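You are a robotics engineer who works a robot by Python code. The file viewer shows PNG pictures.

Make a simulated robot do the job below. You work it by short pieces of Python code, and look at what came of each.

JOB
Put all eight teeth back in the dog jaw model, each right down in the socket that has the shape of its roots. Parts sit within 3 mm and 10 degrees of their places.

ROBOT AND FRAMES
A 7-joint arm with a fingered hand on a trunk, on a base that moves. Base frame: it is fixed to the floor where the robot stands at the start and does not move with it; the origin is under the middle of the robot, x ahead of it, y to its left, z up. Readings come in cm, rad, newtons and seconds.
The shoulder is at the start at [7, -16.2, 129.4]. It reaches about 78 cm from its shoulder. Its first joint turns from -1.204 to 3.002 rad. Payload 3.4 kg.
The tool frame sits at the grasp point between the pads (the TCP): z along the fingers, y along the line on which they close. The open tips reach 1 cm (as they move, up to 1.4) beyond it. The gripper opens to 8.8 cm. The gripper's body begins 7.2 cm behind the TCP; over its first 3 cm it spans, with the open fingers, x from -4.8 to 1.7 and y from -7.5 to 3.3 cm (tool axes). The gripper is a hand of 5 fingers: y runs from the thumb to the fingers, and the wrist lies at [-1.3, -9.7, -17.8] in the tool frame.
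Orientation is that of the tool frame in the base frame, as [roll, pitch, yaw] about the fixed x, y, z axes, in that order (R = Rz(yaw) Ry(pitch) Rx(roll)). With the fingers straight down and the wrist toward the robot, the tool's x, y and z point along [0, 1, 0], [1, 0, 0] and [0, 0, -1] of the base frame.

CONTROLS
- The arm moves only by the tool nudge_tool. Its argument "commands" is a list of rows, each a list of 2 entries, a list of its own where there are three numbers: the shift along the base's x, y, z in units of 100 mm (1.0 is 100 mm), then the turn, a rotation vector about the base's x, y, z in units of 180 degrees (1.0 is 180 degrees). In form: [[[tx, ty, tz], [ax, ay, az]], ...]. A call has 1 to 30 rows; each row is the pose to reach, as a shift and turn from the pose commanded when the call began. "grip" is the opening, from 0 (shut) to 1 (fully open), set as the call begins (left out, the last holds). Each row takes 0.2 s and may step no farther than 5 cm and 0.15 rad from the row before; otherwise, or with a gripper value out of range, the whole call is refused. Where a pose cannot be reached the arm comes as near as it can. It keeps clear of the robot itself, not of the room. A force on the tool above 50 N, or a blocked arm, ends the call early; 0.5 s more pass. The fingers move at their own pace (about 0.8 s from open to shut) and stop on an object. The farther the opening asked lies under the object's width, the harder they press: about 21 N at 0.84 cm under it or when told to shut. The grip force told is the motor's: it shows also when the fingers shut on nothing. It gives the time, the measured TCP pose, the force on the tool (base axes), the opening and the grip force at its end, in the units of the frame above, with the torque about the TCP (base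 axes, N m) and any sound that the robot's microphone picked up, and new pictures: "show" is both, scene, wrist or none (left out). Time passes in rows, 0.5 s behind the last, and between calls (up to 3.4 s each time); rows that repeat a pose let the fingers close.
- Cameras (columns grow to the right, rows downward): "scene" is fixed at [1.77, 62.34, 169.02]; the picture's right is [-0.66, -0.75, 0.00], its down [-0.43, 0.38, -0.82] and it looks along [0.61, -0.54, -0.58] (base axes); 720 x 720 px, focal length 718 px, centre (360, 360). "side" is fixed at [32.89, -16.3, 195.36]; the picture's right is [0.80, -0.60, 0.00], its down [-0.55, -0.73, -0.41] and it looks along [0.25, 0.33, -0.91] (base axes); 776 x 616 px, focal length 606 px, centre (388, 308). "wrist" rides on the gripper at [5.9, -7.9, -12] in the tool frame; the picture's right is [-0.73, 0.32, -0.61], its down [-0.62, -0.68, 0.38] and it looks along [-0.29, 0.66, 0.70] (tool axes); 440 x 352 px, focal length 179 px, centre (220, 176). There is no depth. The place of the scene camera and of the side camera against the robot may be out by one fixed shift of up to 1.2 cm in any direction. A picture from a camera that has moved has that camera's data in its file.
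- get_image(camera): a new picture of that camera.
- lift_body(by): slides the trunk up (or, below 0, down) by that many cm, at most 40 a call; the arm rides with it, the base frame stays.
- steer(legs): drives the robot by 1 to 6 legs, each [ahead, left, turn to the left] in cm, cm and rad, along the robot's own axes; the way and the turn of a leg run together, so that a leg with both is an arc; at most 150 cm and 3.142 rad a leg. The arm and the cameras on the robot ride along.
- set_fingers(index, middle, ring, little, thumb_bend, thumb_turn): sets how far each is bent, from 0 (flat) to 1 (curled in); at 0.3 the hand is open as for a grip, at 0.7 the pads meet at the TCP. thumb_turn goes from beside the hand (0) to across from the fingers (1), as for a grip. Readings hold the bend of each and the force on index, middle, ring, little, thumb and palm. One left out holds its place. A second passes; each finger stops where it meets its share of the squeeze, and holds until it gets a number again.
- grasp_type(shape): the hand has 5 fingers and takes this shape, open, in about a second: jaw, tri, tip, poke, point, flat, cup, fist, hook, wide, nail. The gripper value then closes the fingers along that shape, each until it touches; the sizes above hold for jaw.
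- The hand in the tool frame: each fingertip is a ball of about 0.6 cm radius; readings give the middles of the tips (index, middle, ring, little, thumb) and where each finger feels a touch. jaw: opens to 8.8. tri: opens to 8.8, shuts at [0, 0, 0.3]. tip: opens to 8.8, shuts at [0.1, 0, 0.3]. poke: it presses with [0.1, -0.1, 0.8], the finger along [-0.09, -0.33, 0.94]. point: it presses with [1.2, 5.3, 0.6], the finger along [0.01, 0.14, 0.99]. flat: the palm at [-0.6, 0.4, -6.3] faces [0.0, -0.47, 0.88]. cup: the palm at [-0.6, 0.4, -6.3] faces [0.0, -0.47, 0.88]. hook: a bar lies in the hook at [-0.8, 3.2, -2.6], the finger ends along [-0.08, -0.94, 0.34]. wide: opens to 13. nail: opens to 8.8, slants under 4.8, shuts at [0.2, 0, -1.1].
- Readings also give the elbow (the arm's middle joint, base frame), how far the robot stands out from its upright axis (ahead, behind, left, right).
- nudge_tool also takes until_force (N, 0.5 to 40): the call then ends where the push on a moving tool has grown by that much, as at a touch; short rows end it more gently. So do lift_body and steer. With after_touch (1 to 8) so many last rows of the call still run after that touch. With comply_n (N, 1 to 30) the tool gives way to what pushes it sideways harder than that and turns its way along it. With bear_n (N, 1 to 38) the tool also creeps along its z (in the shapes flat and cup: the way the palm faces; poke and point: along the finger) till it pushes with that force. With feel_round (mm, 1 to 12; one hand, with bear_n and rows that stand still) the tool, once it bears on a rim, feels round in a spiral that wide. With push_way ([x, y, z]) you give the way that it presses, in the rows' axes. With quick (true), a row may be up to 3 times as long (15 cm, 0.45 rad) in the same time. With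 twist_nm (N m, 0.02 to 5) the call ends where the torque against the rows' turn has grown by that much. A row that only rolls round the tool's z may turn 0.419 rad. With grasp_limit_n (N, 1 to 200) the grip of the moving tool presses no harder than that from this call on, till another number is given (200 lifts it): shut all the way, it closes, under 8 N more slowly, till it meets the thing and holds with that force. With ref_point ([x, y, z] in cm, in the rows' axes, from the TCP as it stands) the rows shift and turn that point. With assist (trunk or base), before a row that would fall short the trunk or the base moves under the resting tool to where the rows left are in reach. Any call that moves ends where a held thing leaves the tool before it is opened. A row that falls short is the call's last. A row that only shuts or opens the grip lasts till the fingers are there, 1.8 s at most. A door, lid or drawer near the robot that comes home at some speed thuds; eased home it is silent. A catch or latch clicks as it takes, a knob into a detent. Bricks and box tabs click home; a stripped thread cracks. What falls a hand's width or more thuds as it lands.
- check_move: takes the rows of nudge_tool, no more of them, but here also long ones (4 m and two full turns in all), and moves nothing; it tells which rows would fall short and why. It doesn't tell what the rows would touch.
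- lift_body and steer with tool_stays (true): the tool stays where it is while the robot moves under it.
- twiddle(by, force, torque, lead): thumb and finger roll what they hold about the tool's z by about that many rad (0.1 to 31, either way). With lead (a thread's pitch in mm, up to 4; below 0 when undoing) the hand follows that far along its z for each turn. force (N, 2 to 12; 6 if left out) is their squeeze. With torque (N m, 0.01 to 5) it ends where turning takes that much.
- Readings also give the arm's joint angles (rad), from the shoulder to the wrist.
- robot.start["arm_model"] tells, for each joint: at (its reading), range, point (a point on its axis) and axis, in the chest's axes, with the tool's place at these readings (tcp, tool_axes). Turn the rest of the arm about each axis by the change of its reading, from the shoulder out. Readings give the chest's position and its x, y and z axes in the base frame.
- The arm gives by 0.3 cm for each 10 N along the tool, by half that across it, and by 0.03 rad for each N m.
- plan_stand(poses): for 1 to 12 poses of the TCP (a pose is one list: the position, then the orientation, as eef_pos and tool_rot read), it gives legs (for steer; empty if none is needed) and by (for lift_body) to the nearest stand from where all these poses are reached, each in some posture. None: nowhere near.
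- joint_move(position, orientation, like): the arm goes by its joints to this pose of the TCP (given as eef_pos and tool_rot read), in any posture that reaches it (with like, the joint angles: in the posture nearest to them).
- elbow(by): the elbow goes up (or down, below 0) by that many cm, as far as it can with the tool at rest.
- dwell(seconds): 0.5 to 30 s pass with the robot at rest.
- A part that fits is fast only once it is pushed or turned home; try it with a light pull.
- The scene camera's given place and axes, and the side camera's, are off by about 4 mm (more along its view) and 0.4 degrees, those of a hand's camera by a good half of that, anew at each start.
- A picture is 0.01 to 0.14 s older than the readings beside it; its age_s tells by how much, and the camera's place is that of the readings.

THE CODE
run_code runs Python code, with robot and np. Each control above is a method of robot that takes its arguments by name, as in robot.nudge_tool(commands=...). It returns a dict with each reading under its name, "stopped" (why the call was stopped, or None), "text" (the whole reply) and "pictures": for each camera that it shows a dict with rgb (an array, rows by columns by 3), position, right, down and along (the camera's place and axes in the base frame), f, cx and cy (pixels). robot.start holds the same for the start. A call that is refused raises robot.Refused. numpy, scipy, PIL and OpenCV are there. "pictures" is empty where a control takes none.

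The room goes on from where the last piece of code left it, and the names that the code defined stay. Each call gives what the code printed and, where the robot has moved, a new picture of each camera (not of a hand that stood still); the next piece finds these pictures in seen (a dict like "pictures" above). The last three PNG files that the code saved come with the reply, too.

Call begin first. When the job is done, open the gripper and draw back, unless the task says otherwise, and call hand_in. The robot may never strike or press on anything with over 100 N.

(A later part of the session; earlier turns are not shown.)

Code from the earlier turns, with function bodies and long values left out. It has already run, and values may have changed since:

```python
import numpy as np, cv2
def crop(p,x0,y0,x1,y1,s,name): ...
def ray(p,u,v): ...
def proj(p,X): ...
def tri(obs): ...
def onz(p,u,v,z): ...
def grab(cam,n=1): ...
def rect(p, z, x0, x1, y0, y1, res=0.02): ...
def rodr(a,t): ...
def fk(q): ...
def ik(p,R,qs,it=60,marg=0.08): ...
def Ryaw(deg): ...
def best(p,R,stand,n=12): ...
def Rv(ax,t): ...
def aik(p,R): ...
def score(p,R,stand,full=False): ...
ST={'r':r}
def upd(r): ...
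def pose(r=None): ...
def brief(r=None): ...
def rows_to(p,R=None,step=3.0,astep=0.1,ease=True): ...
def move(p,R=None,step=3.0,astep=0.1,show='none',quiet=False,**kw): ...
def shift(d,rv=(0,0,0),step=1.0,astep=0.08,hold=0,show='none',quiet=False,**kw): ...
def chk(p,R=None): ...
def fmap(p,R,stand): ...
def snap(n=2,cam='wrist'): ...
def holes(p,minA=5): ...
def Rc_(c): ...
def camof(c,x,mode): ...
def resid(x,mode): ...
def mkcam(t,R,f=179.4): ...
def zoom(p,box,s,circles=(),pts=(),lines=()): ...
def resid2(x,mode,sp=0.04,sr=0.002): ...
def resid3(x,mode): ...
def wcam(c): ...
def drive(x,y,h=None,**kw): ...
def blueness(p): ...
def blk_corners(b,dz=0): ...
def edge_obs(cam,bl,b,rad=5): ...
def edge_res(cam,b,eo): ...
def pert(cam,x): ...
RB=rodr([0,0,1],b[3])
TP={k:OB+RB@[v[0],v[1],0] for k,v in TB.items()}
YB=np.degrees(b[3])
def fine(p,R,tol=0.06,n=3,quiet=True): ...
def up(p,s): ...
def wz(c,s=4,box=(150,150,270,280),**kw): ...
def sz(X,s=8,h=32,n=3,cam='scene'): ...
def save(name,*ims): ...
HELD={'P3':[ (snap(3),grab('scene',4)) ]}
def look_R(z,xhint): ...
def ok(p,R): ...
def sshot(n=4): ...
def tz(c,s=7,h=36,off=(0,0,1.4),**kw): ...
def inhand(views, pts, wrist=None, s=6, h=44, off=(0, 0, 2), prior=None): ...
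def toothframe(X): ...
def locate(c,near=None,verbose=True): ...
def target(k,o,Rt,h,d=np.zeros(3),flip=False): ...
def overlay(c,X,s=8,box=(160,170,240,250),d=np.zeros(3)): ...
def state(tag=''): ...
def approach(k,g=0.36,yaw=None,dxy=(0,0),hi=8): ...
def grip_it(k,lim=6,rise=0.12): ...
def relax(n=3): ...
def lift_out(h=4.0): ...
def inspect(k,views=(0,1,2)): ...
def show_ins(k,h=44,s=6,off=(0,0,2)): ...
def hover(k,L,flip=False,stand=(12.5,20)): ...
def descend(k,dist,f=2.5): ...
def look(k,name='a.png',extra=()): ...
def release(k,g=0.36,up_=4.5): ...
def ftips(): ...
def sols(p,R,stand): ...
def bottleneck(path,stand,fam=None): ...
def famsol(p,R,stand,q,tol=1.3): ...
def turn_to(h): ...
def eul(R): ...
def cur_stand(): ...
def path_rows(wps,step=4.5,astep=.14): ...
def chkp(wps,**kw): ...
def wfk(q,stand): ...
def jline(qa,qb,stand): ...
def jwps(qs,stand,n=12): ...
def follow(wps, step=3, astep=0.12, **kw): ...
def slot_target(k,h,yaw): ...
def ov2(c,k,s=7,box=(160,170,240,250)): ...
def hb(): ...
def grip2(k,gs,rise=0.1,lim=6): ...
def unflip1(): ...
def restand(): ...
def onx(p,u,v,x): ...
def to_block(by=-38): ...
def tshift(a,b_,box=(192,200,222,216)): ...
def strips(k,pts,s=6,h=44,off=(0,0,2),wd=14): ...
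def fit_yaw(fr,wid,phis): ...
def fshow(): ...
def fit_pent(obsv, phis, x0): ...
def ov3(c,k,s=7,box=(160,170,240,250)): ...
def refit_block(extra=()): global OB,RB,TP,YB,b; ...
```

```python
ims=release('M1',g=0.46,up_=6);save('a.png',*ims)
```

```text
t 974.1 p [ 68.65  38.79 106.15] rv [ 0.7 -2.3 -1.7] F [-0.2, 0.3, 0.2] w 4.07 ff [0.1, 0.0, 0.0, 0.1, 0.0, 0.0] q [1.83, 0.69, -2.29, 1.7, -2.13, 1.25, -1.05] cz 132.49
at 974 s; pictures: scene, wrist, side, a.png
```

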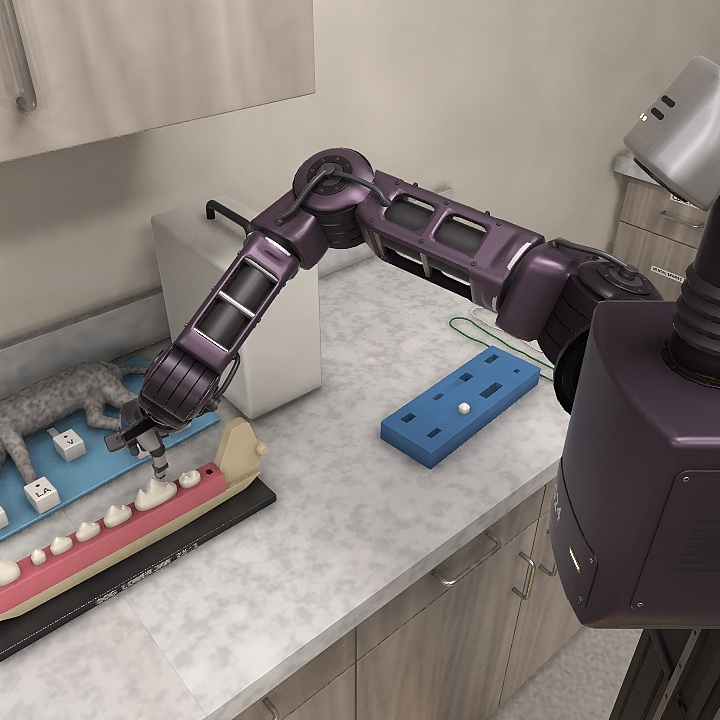

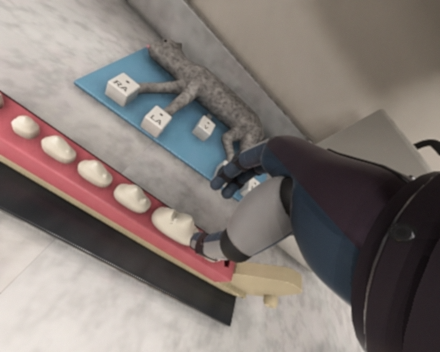

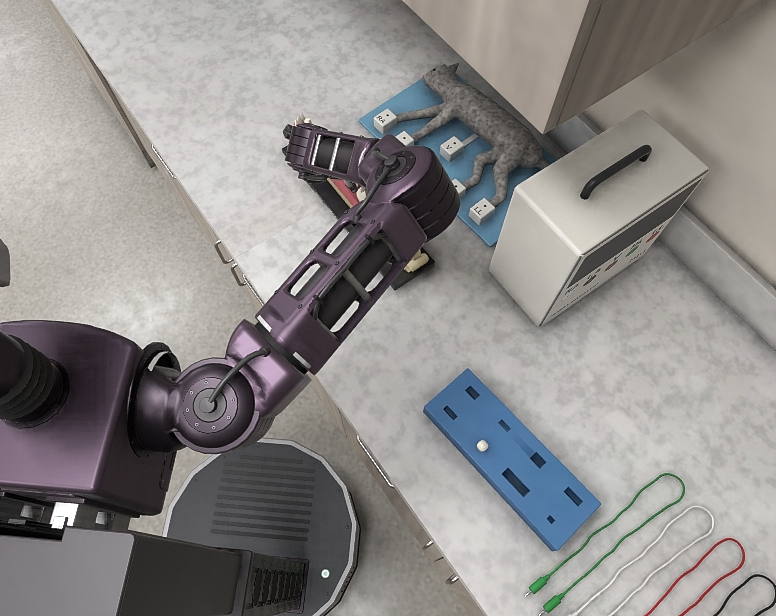

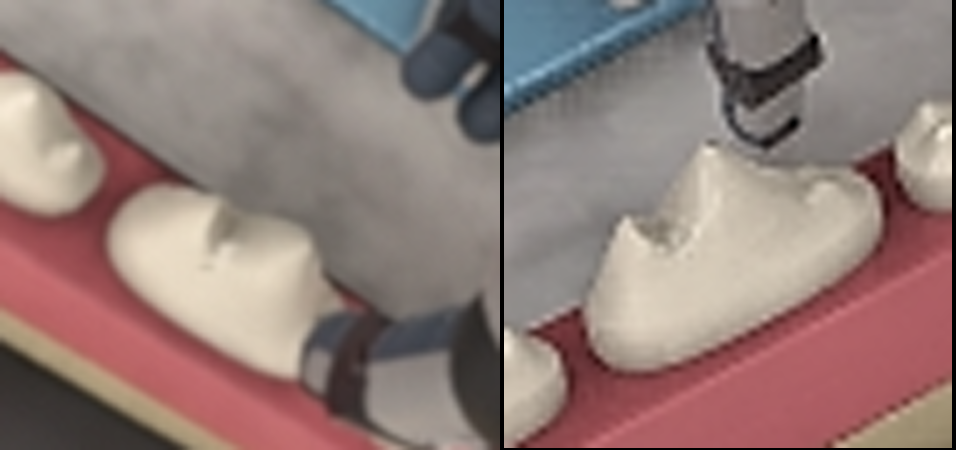

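```python
to_block(-34)
qs=np.array([1.22,1.19,-2.05,1.73,-2.4,0.2,-2.53])
res=[]
for sx in (10,13):
  for sy in (-26,-30,-34,-38,-42):
    for hd in (0.845,1.1,1.3):
      for cz in (136,139,142):
        rr=[famsol(TP['M3']+[0,0,h],Ryaw(YB+90),(sx,sy,hd,cz),qs,1.0) for h in (1,6)]
        if all(r is not None for r in rr): res.append((min(r[1] for r in rr),sx,sy,hd,cz,np.round(rr[0][0],2).tolist(),np.round(rr[0][2],1).tolist()))
res.sort(reverse=True)
for r in res[:12]:print(r)
```

```text
t 979.6 p [ 58.07  -6.18 112.09] rv [-0.1 -0.2  0. ] F [0.0, 0.3, 1.0] w 4.07 ff [0.0, 0.0, 0.0, 0.1, 0.0, 0.0] q [1.94, 0.62, -2.22, 1.7, -1.96, 1.33, -1.15] cz 132.59 
   base [4.54, -34.06, 132.59] [4.4, -33.98, 0.845]
(np.float64(0.4282943369347465), 13, -38, 1.3, 142, [0.72, 1.29, -1.57, 1.62, -2.43, 0.17, -2.53], [60.3, -36.1, 133.5])
(np.float64(0.40022436305957143), 13, -42, 1.3, 142, [0.99, 1.18, -1.84, 1.53, -2.38, 0.15, -2.48], [60.1, -35.9, 133.6])
(np.float64(0.369163227406085), 13, -38, 1.1, 142, [1.11, 1.03, -1.95, 1.54, -2.3, 0.18, -2.61], [60.2, -36.5, 133.0])
(np.float64(0.3541738057426671), 13, -34, 1.1, 139, [1.22, 1.19, -2.05, 1.73, -2.44, 0.2, -2.49], [61.0, -36.5, 133.0])
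(np.float64(0.34322750549934256), 13, -42, 1.1, 142, [1.27, 0.88, -2.18, 1.43, -2.39, 0.11, -2.36], [59.6, -35.4, 134.1])
(np.float64(0.33958038523381573), 13, -30, 1.1, 142, [0.89, 1.25, -1.79, 1.71, -2.52, 0.16, -2.54], [60.1, -35.7, 133.8])
(np.float64(0.3374539266071124), 13, -30, 0.845, 142, [1.25, 0.89, -2.16, 1.6, -2.38, 0.14, -2.57], [59.7, -35.7, 133.8])
(np.float64(0.33511557294341365), 13, -42, 1.3, 139, [1.11, 1.25, -1.9, 1.62, -2.29, 0.2, -2.56], [60.7, -36.9, 132.7])
(np.float64(0.3257967181400119), 13, -34, 1.3, 142, [0.23, 1.35, -1.08, 1.7, -2.39, 0.17, -2.68], [59.9, -36.2, 133.4])
(np.float64(0.3230502389207066), 13, -34, 1.1, 142, [0.96, 1.15, -1.8, 1.64, -2.33, 0.2, -2.68], [60.2, -36.7, 132.8])
(np.float64(0.31460509389505376), 13, -42, 1.1, 139, [1.3, 0.96, -2.09, 1.53, -2.14, 0.2, -2.65], [60.3, -37.2, 132.3])
(np.float64(0.30800548156195573), 13, -38, 1.3, 139, [0.79, 1.36, -1.58, 1.72, -2.33, 0.22, -2.62], [60.7, -37.1, 132.4])
at 980 s; pictures: scene, wrist, side
```

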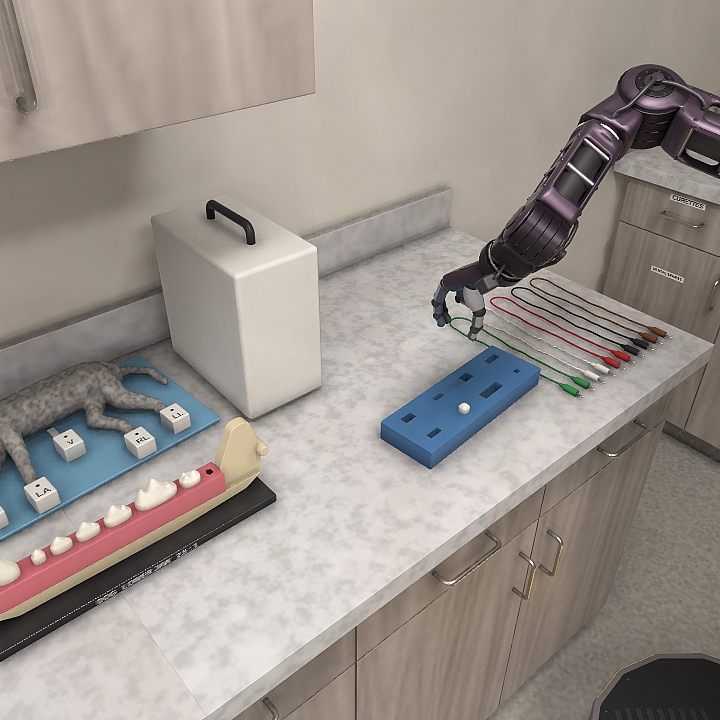

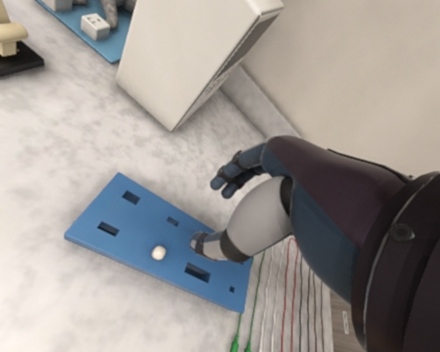

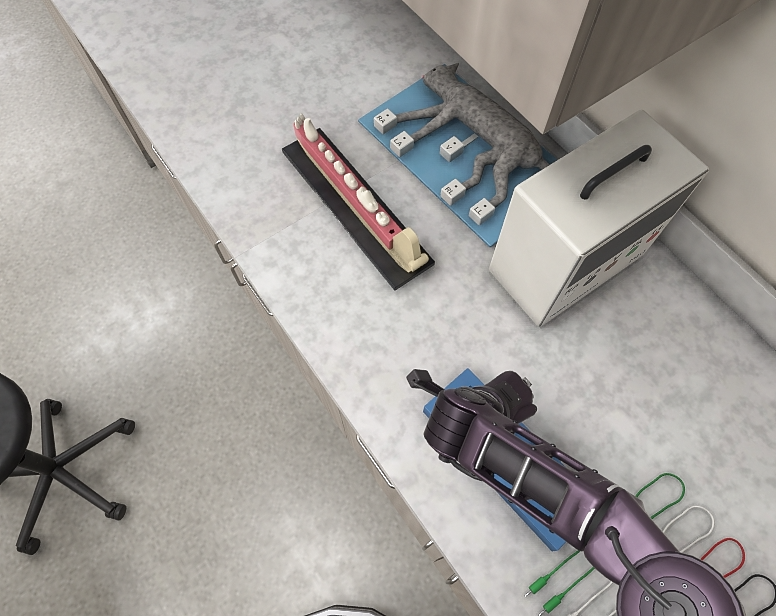

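```python
upd(robot.lift_body(by=141-ST['r']['chest position'][2]));turn_to(1.1);drive(12.7,-36)
R=Ryaw(YB+90);P=TP['M3']
wp=[(P+[0,4,18],Ryaw(50)),(P+[0,0,10],R)]
chkp(wp+[(P+[0,0,1],R)])
```

```text
t 982.7 p [ 49.21   6.59 120.39] rv [-0.1 -0.2 14.7] F [-0.4, -0.2, 0.9] w 4.07 ff [0.0, 0.1, 0.0, 0.0, 0.1, 0.0] q [1.95, 0.62, -2.22, 1.7, -1.96, 1.33, -1.15] cz 140.8 
t 984.5 p [ 57.11   4.7  120.42] rv [-0.2 -0.2 14.9] F [0.2, -0.6, 0.6] w 4.07 ff [0.0, 0.0, 0.1, 0.0, 0.1, 0.0] q [1.95, 0.62, -2.22, 1.7, -1.96, 1.33, -1.15] cz 140.74 
   base [12.63, -35.98, 140.74] [12.05, -36.18, 1.103]
13 every row is in reach
at 984 s; pictures: scene, wrist, side
```

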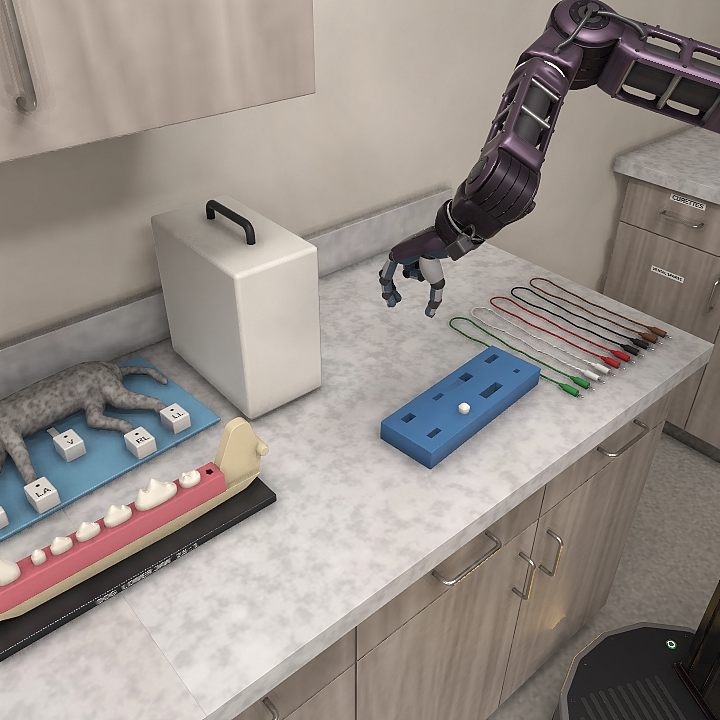

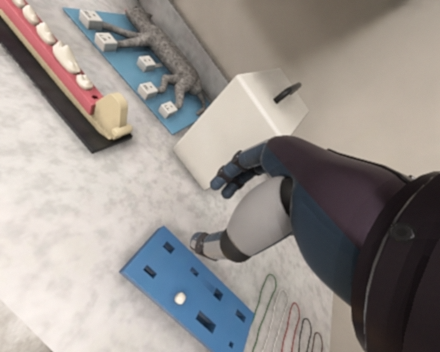

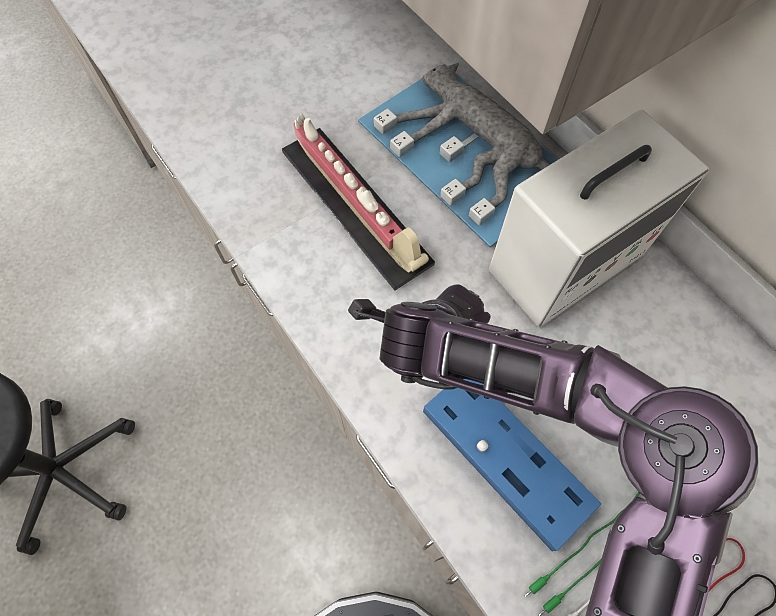

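```python
g=follow(wp,astep=.1)
if g:
    approach('M3',0.38,yaw=YB+90,hi=7)
    c=snap(3);cam=wcam(c)
    pts=[(proj(cam,TP['M3']+RB@[0.8*np.cos(a),0.8*np.sin(a),0]),(255,0,0)) for a in np.arange(0,6.28,.785)]
    save('a.png',wz(c,7,(160,170,250,260),pts=pts),sz(TP['M3']+[0,0,2],8,36));ftips()
```

```text
t 988.3 p [ 57.46  -8.75 105.66] rv [ 0.3  0.4 94.4] F [0.2, -0.5, 0.3] w 4.07 ff [0.1, 0.0, 0.0, 0.0, 0.1, 0.0] q [1.87, 1.2, -2.53, 1.9, -2.05, 0.27, -2.69] cz 138.73 
t 993.8 p [57.24 -8.5  97.02] rv [ 0.  -0.1 94.3] F [-0.1, -1.1, 0.7] w 3.43 ff [0.0, 0.0, 0.0, 0.1, 0.0, 0.2] q [1.35, 1.13, -2.17, 1.7, -2.42, 0.19, -2.43] cz 138.73 
   tips [[0.73, 2.36, 0.32], [-0.69, 2.32, 0.32], [0.01, -2.43, 0.17]] meanF [-0.21, 0.16, -0.01]
at 994 s; pictures: scene, wrist, side, a.png
```

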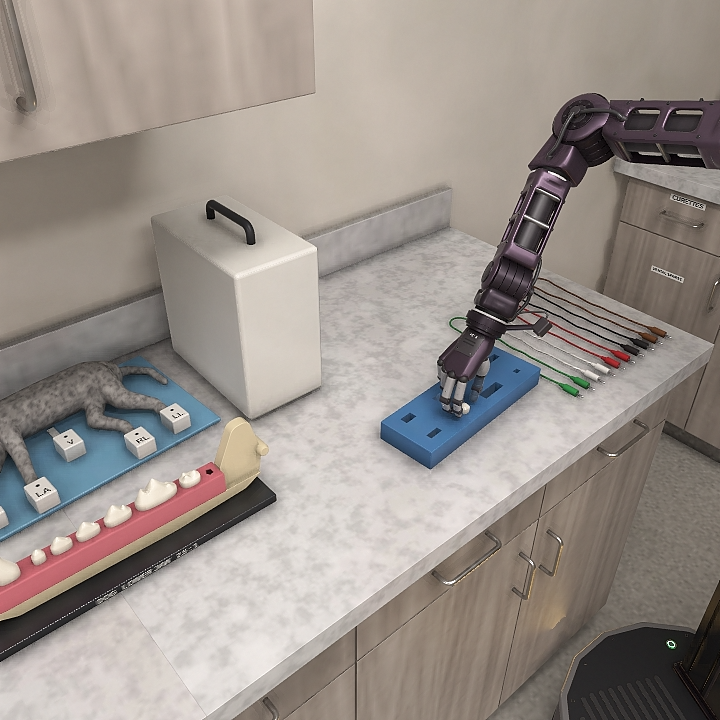

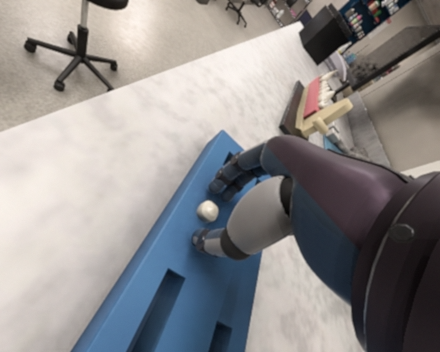

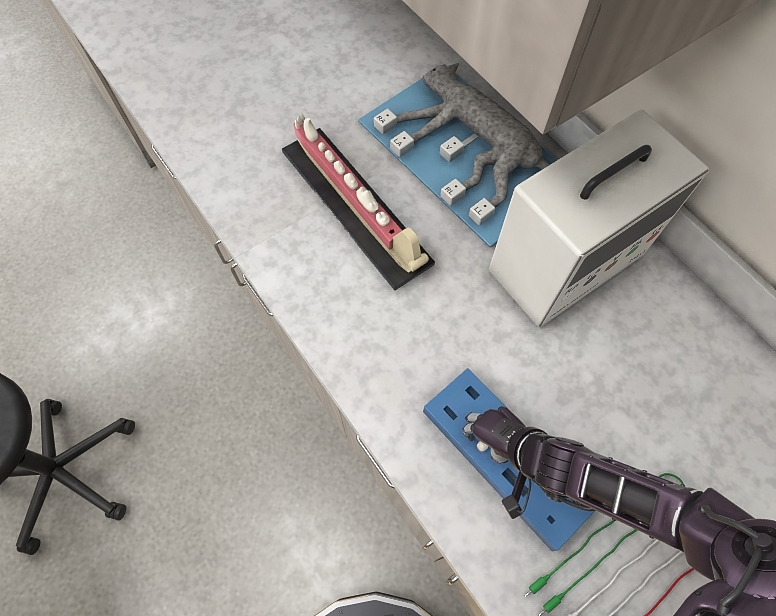

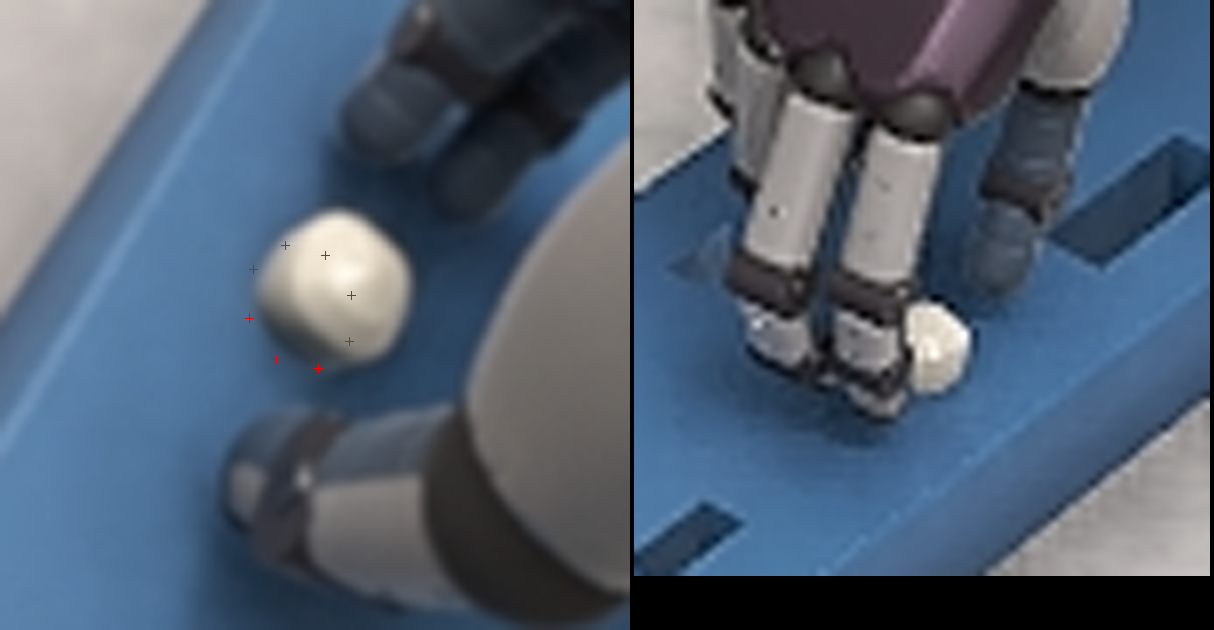

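```python
ims=grip2('M3',(0.27,0.2,0.08),rise=0.05,lim=5)
save('a.png',*ims);fshow()
```

```text
t 996.5 p [57.12 -8.58 96.59] rv [ 0.  -0.1 94.3] F [0.2, -0.2, 1.4] w 3.39 ff [1.0, 0.0, 0.0, 0.0, 0.4, 0.0] q [1.32, 1.13, -2.16, 1.69, -2.44, 0.18, -2.43] cz 138.73 STOP:stopped in row 11: the force on the tool changed by as much as was asked; the commanded pose now lies on the row's line, as far along as the tool got
t 997.1 p [57.25 -8.61 96.67] rv [-0.  -0.1 94.3] F [-0.4, -0.3, 0.3] w 3.38 ff [0.0, 0.1, 0.2, 0.0, 0.0, 0.0] q [1.33, 1.13, -2.17, 1.69, -2.43, 0.18, -2.43] cz 138.73 
t 998.5 p [57.25 -8.61 96.68] rv [ 0.  -0.1 94.3] F [-0.5, 0.6, 0.9] w 2.36 ff [0.0, 0.1, 0.0, 0.1, 0.0, 0.1] q [1.33, 1.13, -2.17, 1.69, -2.43, 0.18, -2.43] cz 138.73 
   tips [[0.72, 1.83, 0.3], [-0.7, 1.84, 0.42], [-0.05, -1.72, 0.19]] meanF [-0.17, 0.0, 0.03]
t 1000.5 p [57.24 -8.6  96.7 ] rv [ 0.  -0.1 94.3] F [-0.4, 0.6, 0.6] w 1.48 ff [0.3, 0.5, 0.0, 0.0, 0.7, 0.0] q [1.33, 1.13, -2.17, 1.69, -2.43, 0.18, -2.43] cz 138.73 
   tips [[0.76, 1.3, 0.29], [-0.77, 1.3, 0.33], [0.02, -1.17, 0.17]] meanF [0.12, -0.05, 0.29]
t 1001.6 p [57.25 -8.61 96.72] rv [ 0.  -0.1 94.3] F [-0.4, 0.2, 0.9] w 1.19 ff [1.9, 2.4, 0.1, 0.1, 3.9, 0.0] q [1.33, 1.13, -2.17, 1.7, -2.43, 0.18, -2.43] cz 138.73 
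   tips [[0.73, 1.28, 0.27], [-0.77, 1.1, 0.41], [0.01, -1.09, 0.29]] meanF [-0.08, -0.06, 0.61]
1001.6 [0.64, 0.65, 1.0, 1.0, 0.64, 1.0] [1.9, 2.4, 0.1, 0.1, 3.9, 0.0] [[0.73, 1.28, 0.27], [-0.77, 1.1, 0.41], [-2.12, -0.48, -5.24], [-3.16, -0.54, -5.8], [0.01, -1.09, 0.29]] [-0.08, -0.06, 0.61]
at 1002 s; pictures: scene, wrist, side, a.png
```

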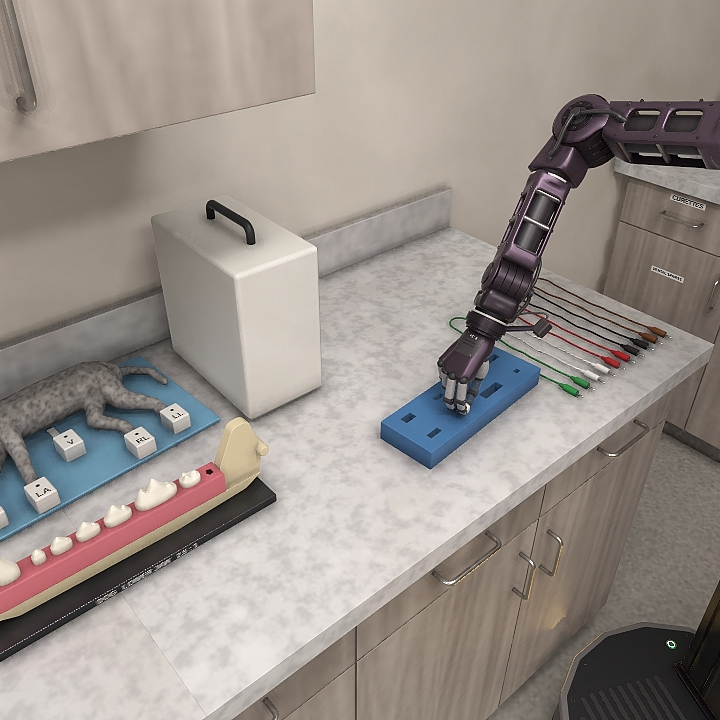

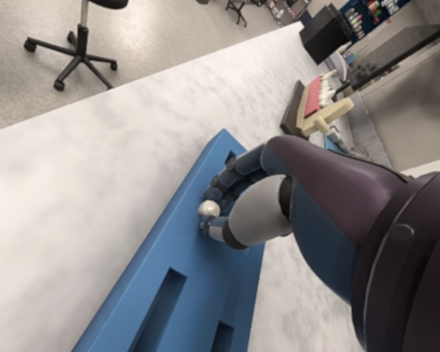

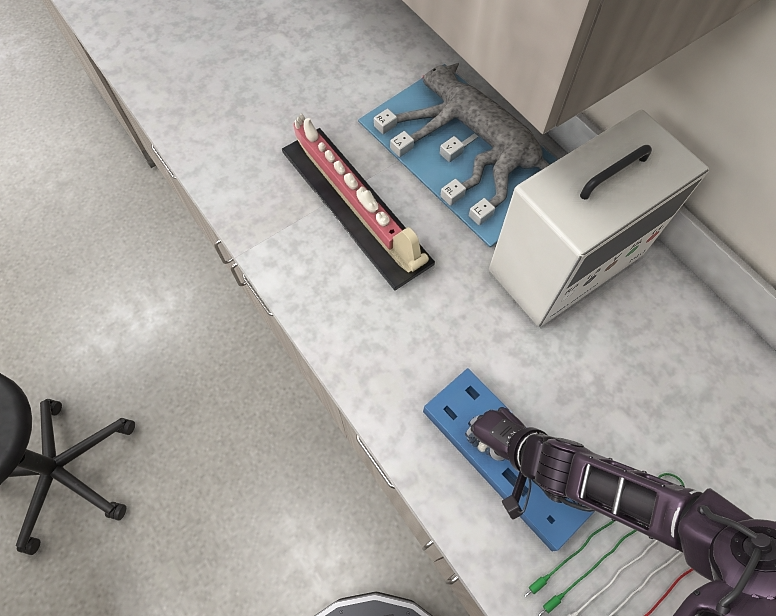

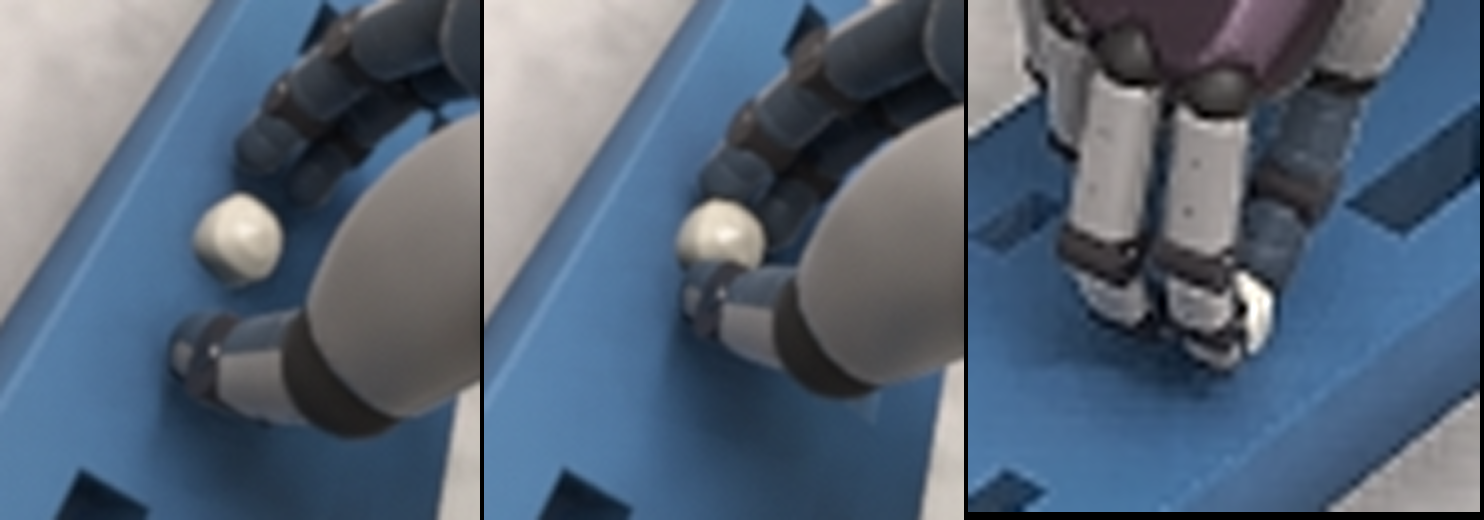

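```python
c=snap(4);cam=wcam(c)
save('a.png',wz(c,12,(185,188,235,238)),sz(TP['M3']+[0,0,1],14,20,cam='side'),sz(TP['M3']+[0,0,1],14,20))
```

```text
at 1002 s; pictures: a.png
```

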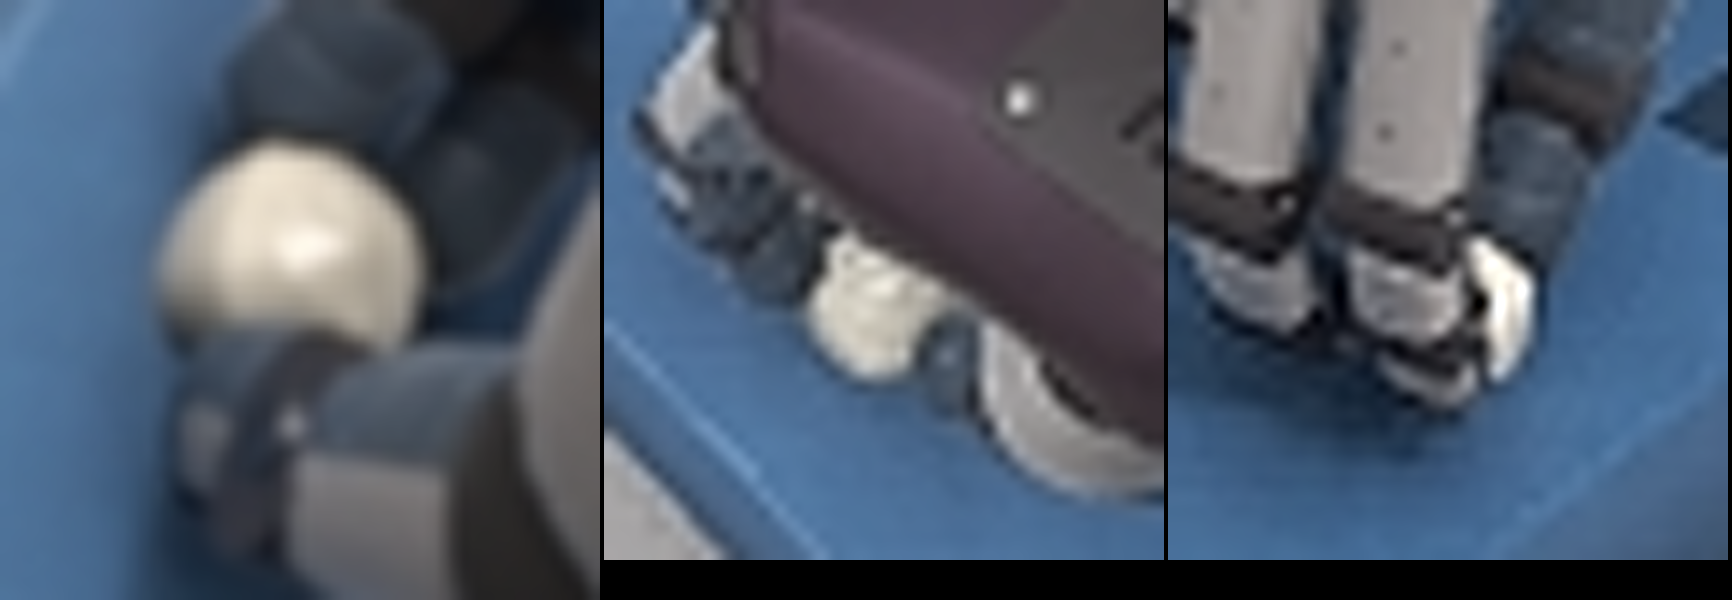

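```python
print(HELD.keys(), HELD['M3']['tips'][[0,1,4]].tolist())
save('a.png',wz(c,12,(185,188,235,238)),wz(HELD['M3'],12,(185,188,235,238)))
show_ins('M3')
```

```text
dict_keys(['P3', 'P4', 'P2', 'M2', 'P1', 'C', 'M3', 'M1']) [[0.71, 1.19, 0.26], [-0.71, 1.18, 0.32], [-0.02, -1.13, 0.13]]
at 1002 s; pictures: a.png, b.png
```

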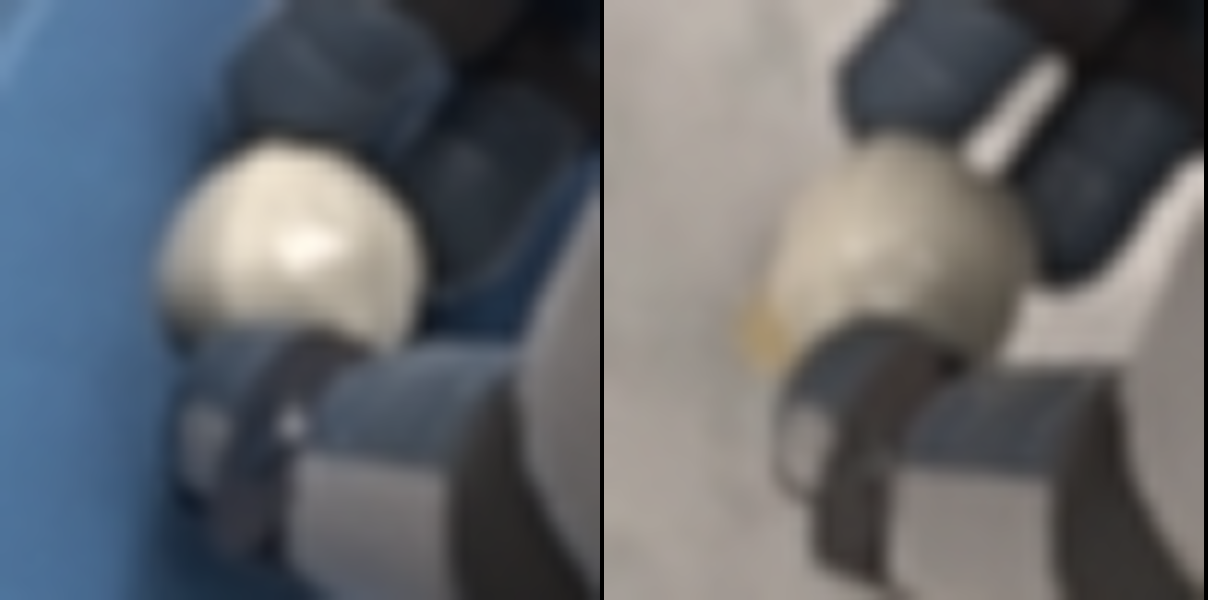

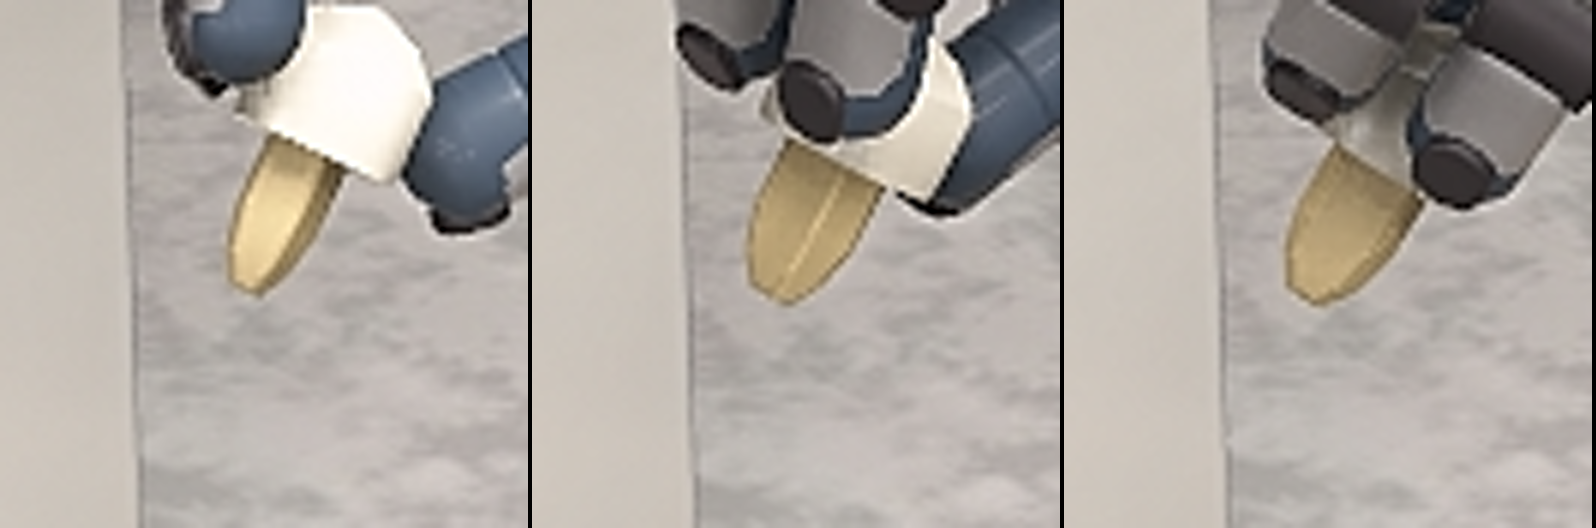

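```python
shift([0,0,0],hold=2,grasp_limit_n=200);fshow()
for i in range(3):
    upd(robot.set_fingers(ring=0.3,little=0.3));fshow()
upd(robot.dwell(seconds=1));fshow()
c=snap(3)
save('a.png',wz(c,12,(185,188,235,238)),sz(TP['M3']+[0,0,2],8,36))
```

```text
t 1003.5 p [57.13 -8.57 96.74] rv [ 0.  -0.1 94.3] F [0.7, -0.9, 2.6] w 1.26 ff [5.0, 4.9, 0.1, 0.0, 9.1, 0.0] q [1.33, 1.13, -2.17, 1.69, -2.43, 0.18, -2.43] cz 138.73 
1003.5 [0.65, 0.66, 1.0, 1.0, 0.65, 1.0] [5.0, 4.9, 0.1, 0.0, 9.1, 0.0] [[0.69, 1.21, 0.3], [-0.79, 1.04, 0.29], [-2.11, -0.43, -5.46], [-3.12, -0.4, -5.9], [0.04, -1.04, 0.18]] [0.04, -0.16, 1.39]
1004.8 [0.65, 0.66, 0.85, 0.87, 0.65, 1.0] [6.1, 6.4, 0.1, 0.1, 11.3, 0.0] [[0.8, 1.26, 0.3], [-0.66, 1.12, 0.28], [-2.21, -0.18, -3.28], [-3.17, -0.32, -4.1], [0.04, -1.04, 0.18]] [0.08, -0.18, 3.01]
1006.0 [0.65, 0.66, 0.7, 0.74, 0.65, 1.0] [6.4, 6.5, 0.0, 0.1, 11.7, 0.0] [[0.8, 1.26, 0.3], [-0.66, 1.12, 0.28], [-2.19, 1.73, -1.39], [-3.28, 0.99, -2.47], [0.04, -1.04, 0.18]] [0.16, -0.14, 2.84]
1007.1 [0.65, 0.66, 0.52, 0.66, 0.65, 1.0] [6.3, 6.4, 0.0, 0.0, 11.4, 0.1] [[0.8, 1.26, 0.3], [-0.66, 1.12, 0.28], [-2.29, 2.92, -0.47], [-3.21, 1.74, -1.78], [0.04, -1.04, 0.18]] [0.08, -0.3, 3.16]
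1008.1 [0.65, 0.66, 0.51, 0.65, 0.65, 1.0] [6.2, 6.5, 0.1, 0.0, 11.4, 0.0] [[0.8, 1.26, 0.3], [-0.66, 1.12, 0.28], [-2.28, 2.97, -0.48], [-3.16, 1.82, -1.68], [0.04, -1.04, 0.18]] [0.31, -0.42, 2.97]
at 1008 s; pictures: scene, wrist, side, a.png
```

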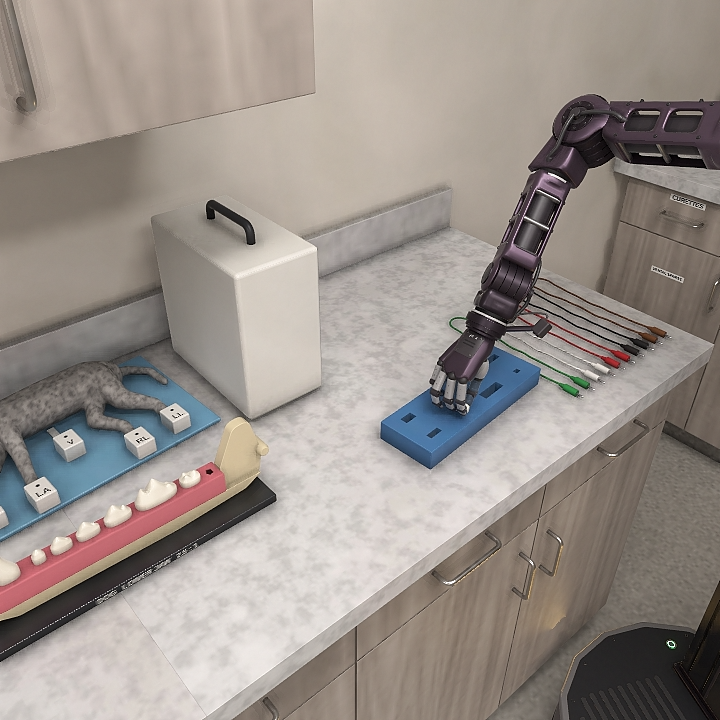

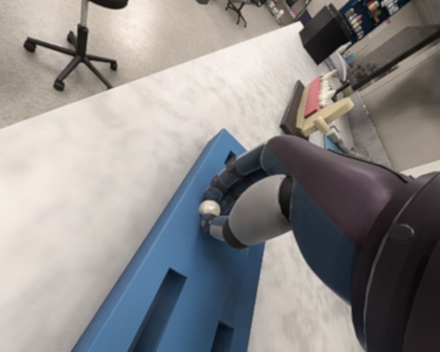

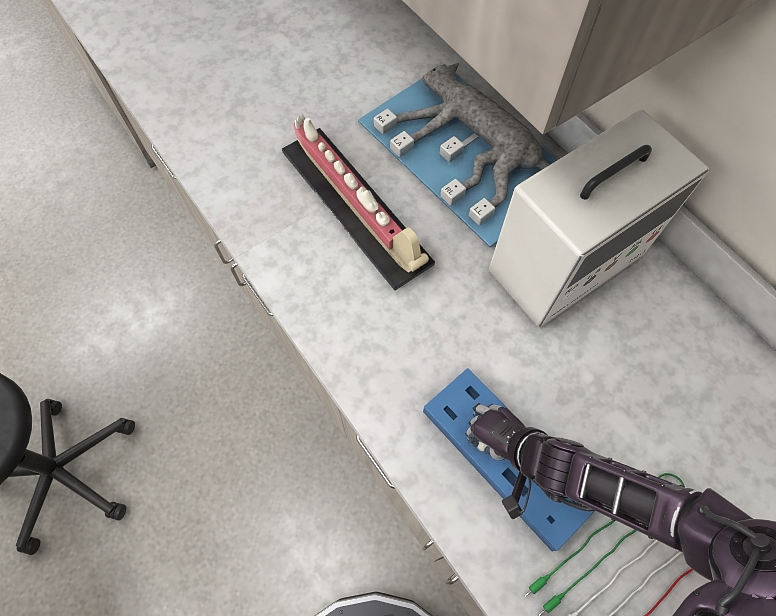

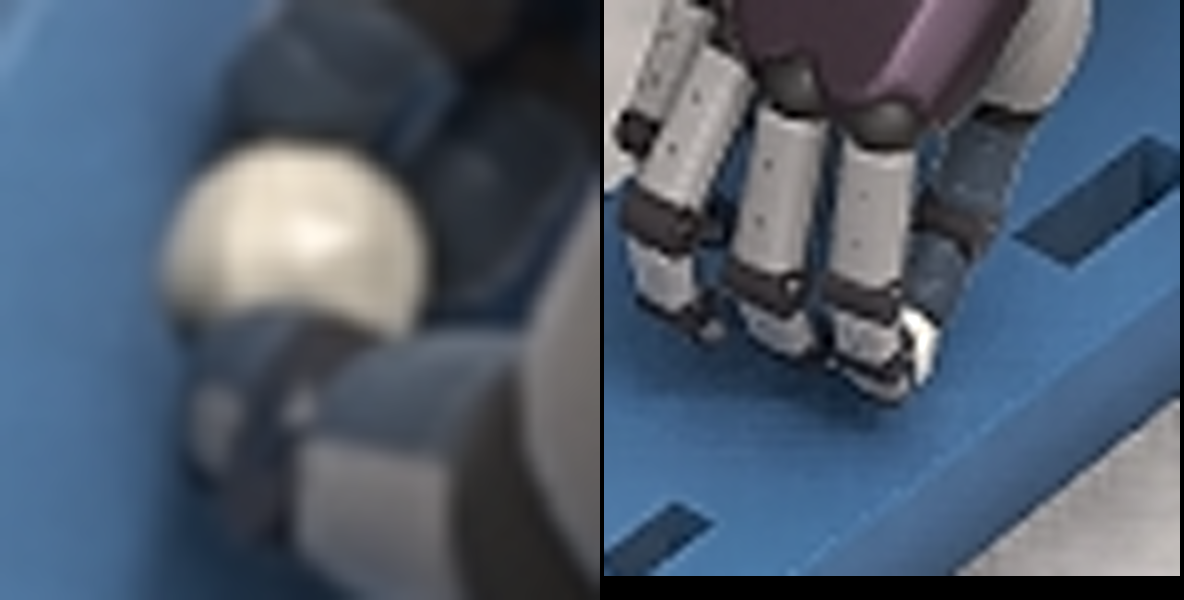

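```python
upd(robot.set_fingers(index=0.655,middle=0.665,thumb_bend=0.655,ring=0.3,little=0.3));fshow()
upd(robot.dwell(seconds=1));fshow()
c=snap(3)
save('a.png',wz(c,12,(185,188,235,238)),sz(TP['M3']+[0,0,2],8,36))
```

```text
1009.4 [0.6, 0.66, 0.37, 0.52, 0.65, 1.0] [2.2, 0.4, 0.0, 0.0, 3.2, 0.1] [[0.69, 1.63, 0.35], [-0.92, 1.08, 0.26], [-2.33, 4.32, -0.05], [-3.35, 2.99, -1.27], [-0.03, -0.8, 0.11]] [0.12, 0.24, 2.04]
1010.4 [0.64, 0.67, 0.32, 0.47, 0.65, 1.0] [2.2, 0.1, 0.0, 0.1, 2.5, 0.1] [[0.75, 1.3, 0.29], [-0.95, 1.01, 0.27], [-2.23, 4.84, -0.12], [-3.32, 3.52, -1.24], [-0.01, -0.99, 0.15]] [0.87, -0.33, 0.22]
at 1010 s; pictures: scene, wrist, side, a.png
```

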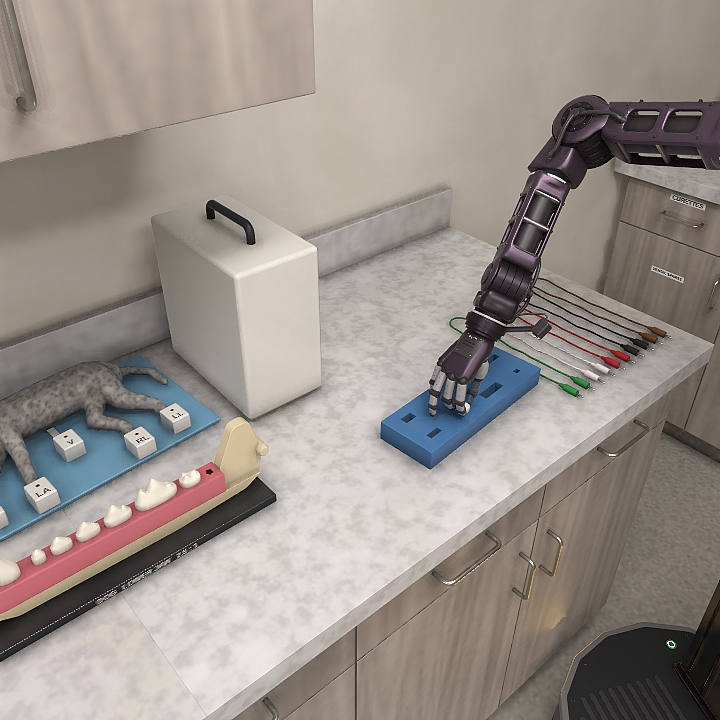

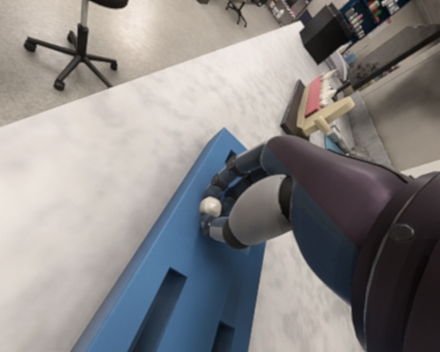

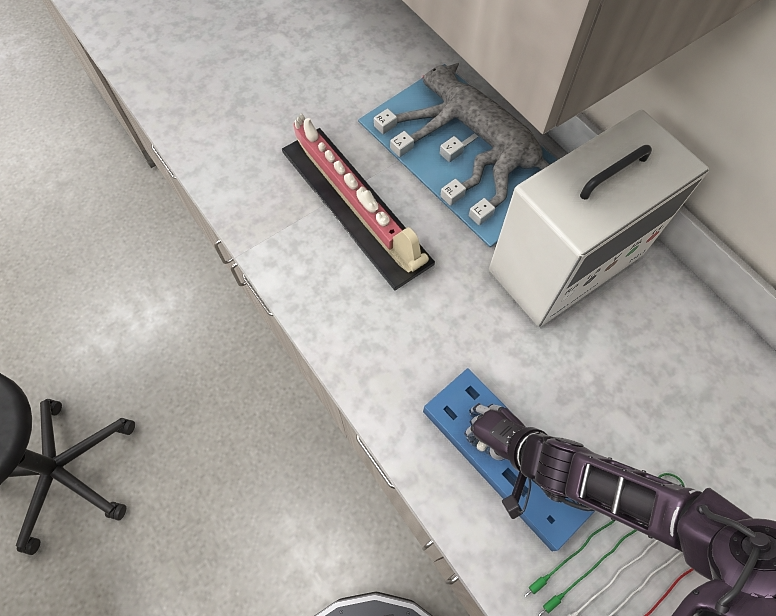

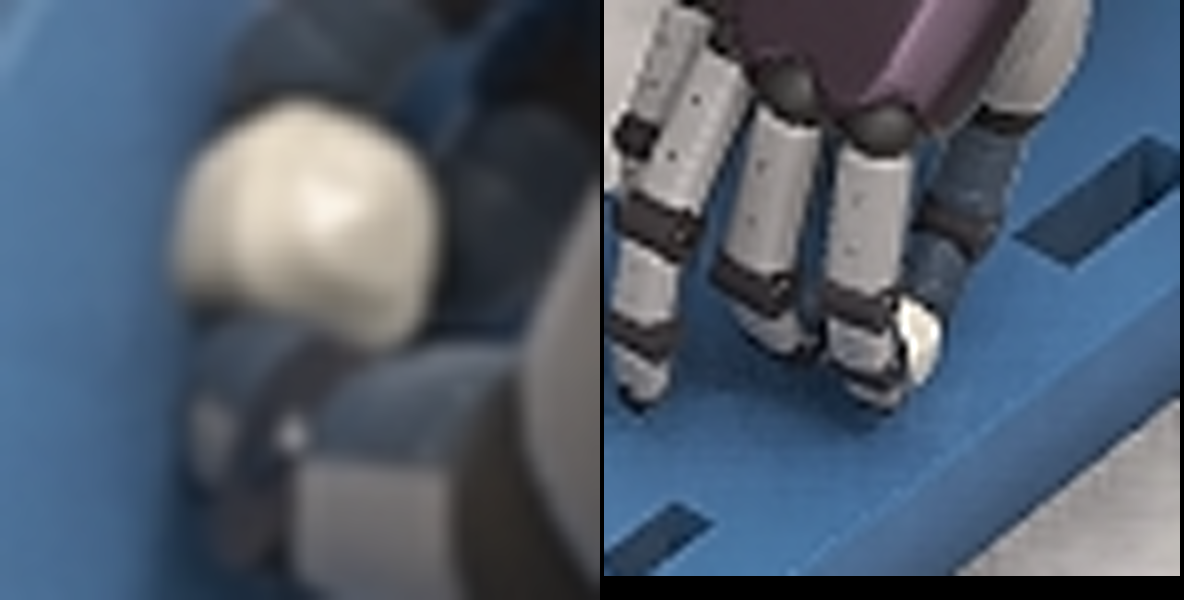

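```python
upd(robot.set_fingers(index=0.55,middle=0.55,thumb_bend=0.55));fshow()
shift([0,0,2.0],step=.5)
upd(robot.grasp_type(shape='tri'));shift([0,0,0],grip=0.38,hold=6,grasp_limit_n=5);fshow()
fine(up(TP['M3'],1.6),R,quiet=False)
c=snap(3);cam=wcam(c)
pts=[(proj(cam,TP['M3']+RB@[0.8*np.cos(a),0.8*np.sin(a),0]),(255,0,0)) for a in np.arange(0,6.28,.785)]
save('a.png',wz(c,7,(160,170,250,260),pts=pts),sz(TP['M3']+[0,0,2],8,36),sz(TP['M3']+[0,0,1],14,20,cam='side'));ftips()
```

```text
1011.5 [0.55, 0.55, 0.3, 0.34, 0.52, 1.0] [0.3, 0.0, 0.1, 0.0, 0.0, 0.0] [[0.57, 2.29, 0.42], [-0.9, 2.2, 0.31], [-2.31, 4.99, -0.07], [-3.65, 4.48, -1.51], [-0.1, -2.4, 0.22]] [0.19, -0.04, 0.06]
t 1012.6 p [57.25 -8.63 98.59] rv [ 0.  -0.1 94.3] F [0.6, -0.1, 0.0] w 3.07 ff [0.1, 0.1, 0.0, 0.1, 0.1, 0.0] q [1.44, 1.15, -2.24, 1.74, -2.37, 0.2, -2.47] cz 138.71 
t 1016.1 p [57.25 -8.61 98.57] rv [ 0.  -0.1 94.3] F [-0.2, 0.7, -0.2] w 3.45 ff [0.1, 0.1, 0.0, 0.1, 0.0, 0.1] q [1.44, 1.15, -2.24, 1.74, -2.37, 0.2, -2.47] cz 138.71 
1016.1 [0.55, 0.55, 0.95, 0.96, 0.53, 1.0] [0.1, 0.1, 0.0, 0.1, 0.0, 0.1] [[0.7, 2.24, 0.35], [-0.71, 2.36, 0.35], [-2.2, -0.58, -4.66], [-3.13, -0.74, -5.12], [0.01, -2.41, 0.29]] [-0.01, 0.01, 0.13]
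t 1019.8 p [57.27 -8.62 97.18] rv [ 0.1  0.  94.4] F [-0.1, -0.7, -0.4] w 3.45 ff [0.0, 0.0, 0.0, 0.0, 0.0, 0.0] q [1.35, 1.14, -2.18, 1.71, -2.41, 0.19, -2.44] cz 138.71 
   tips [[0.7, 2.24, 0.35], [-0.71, 2.36, 0.35], [0.01, -2.41, 0.29]] meanF [0.09, 0.32, 0.26]
at 1020 s; pictures: scene, wrist, side, a.png
```

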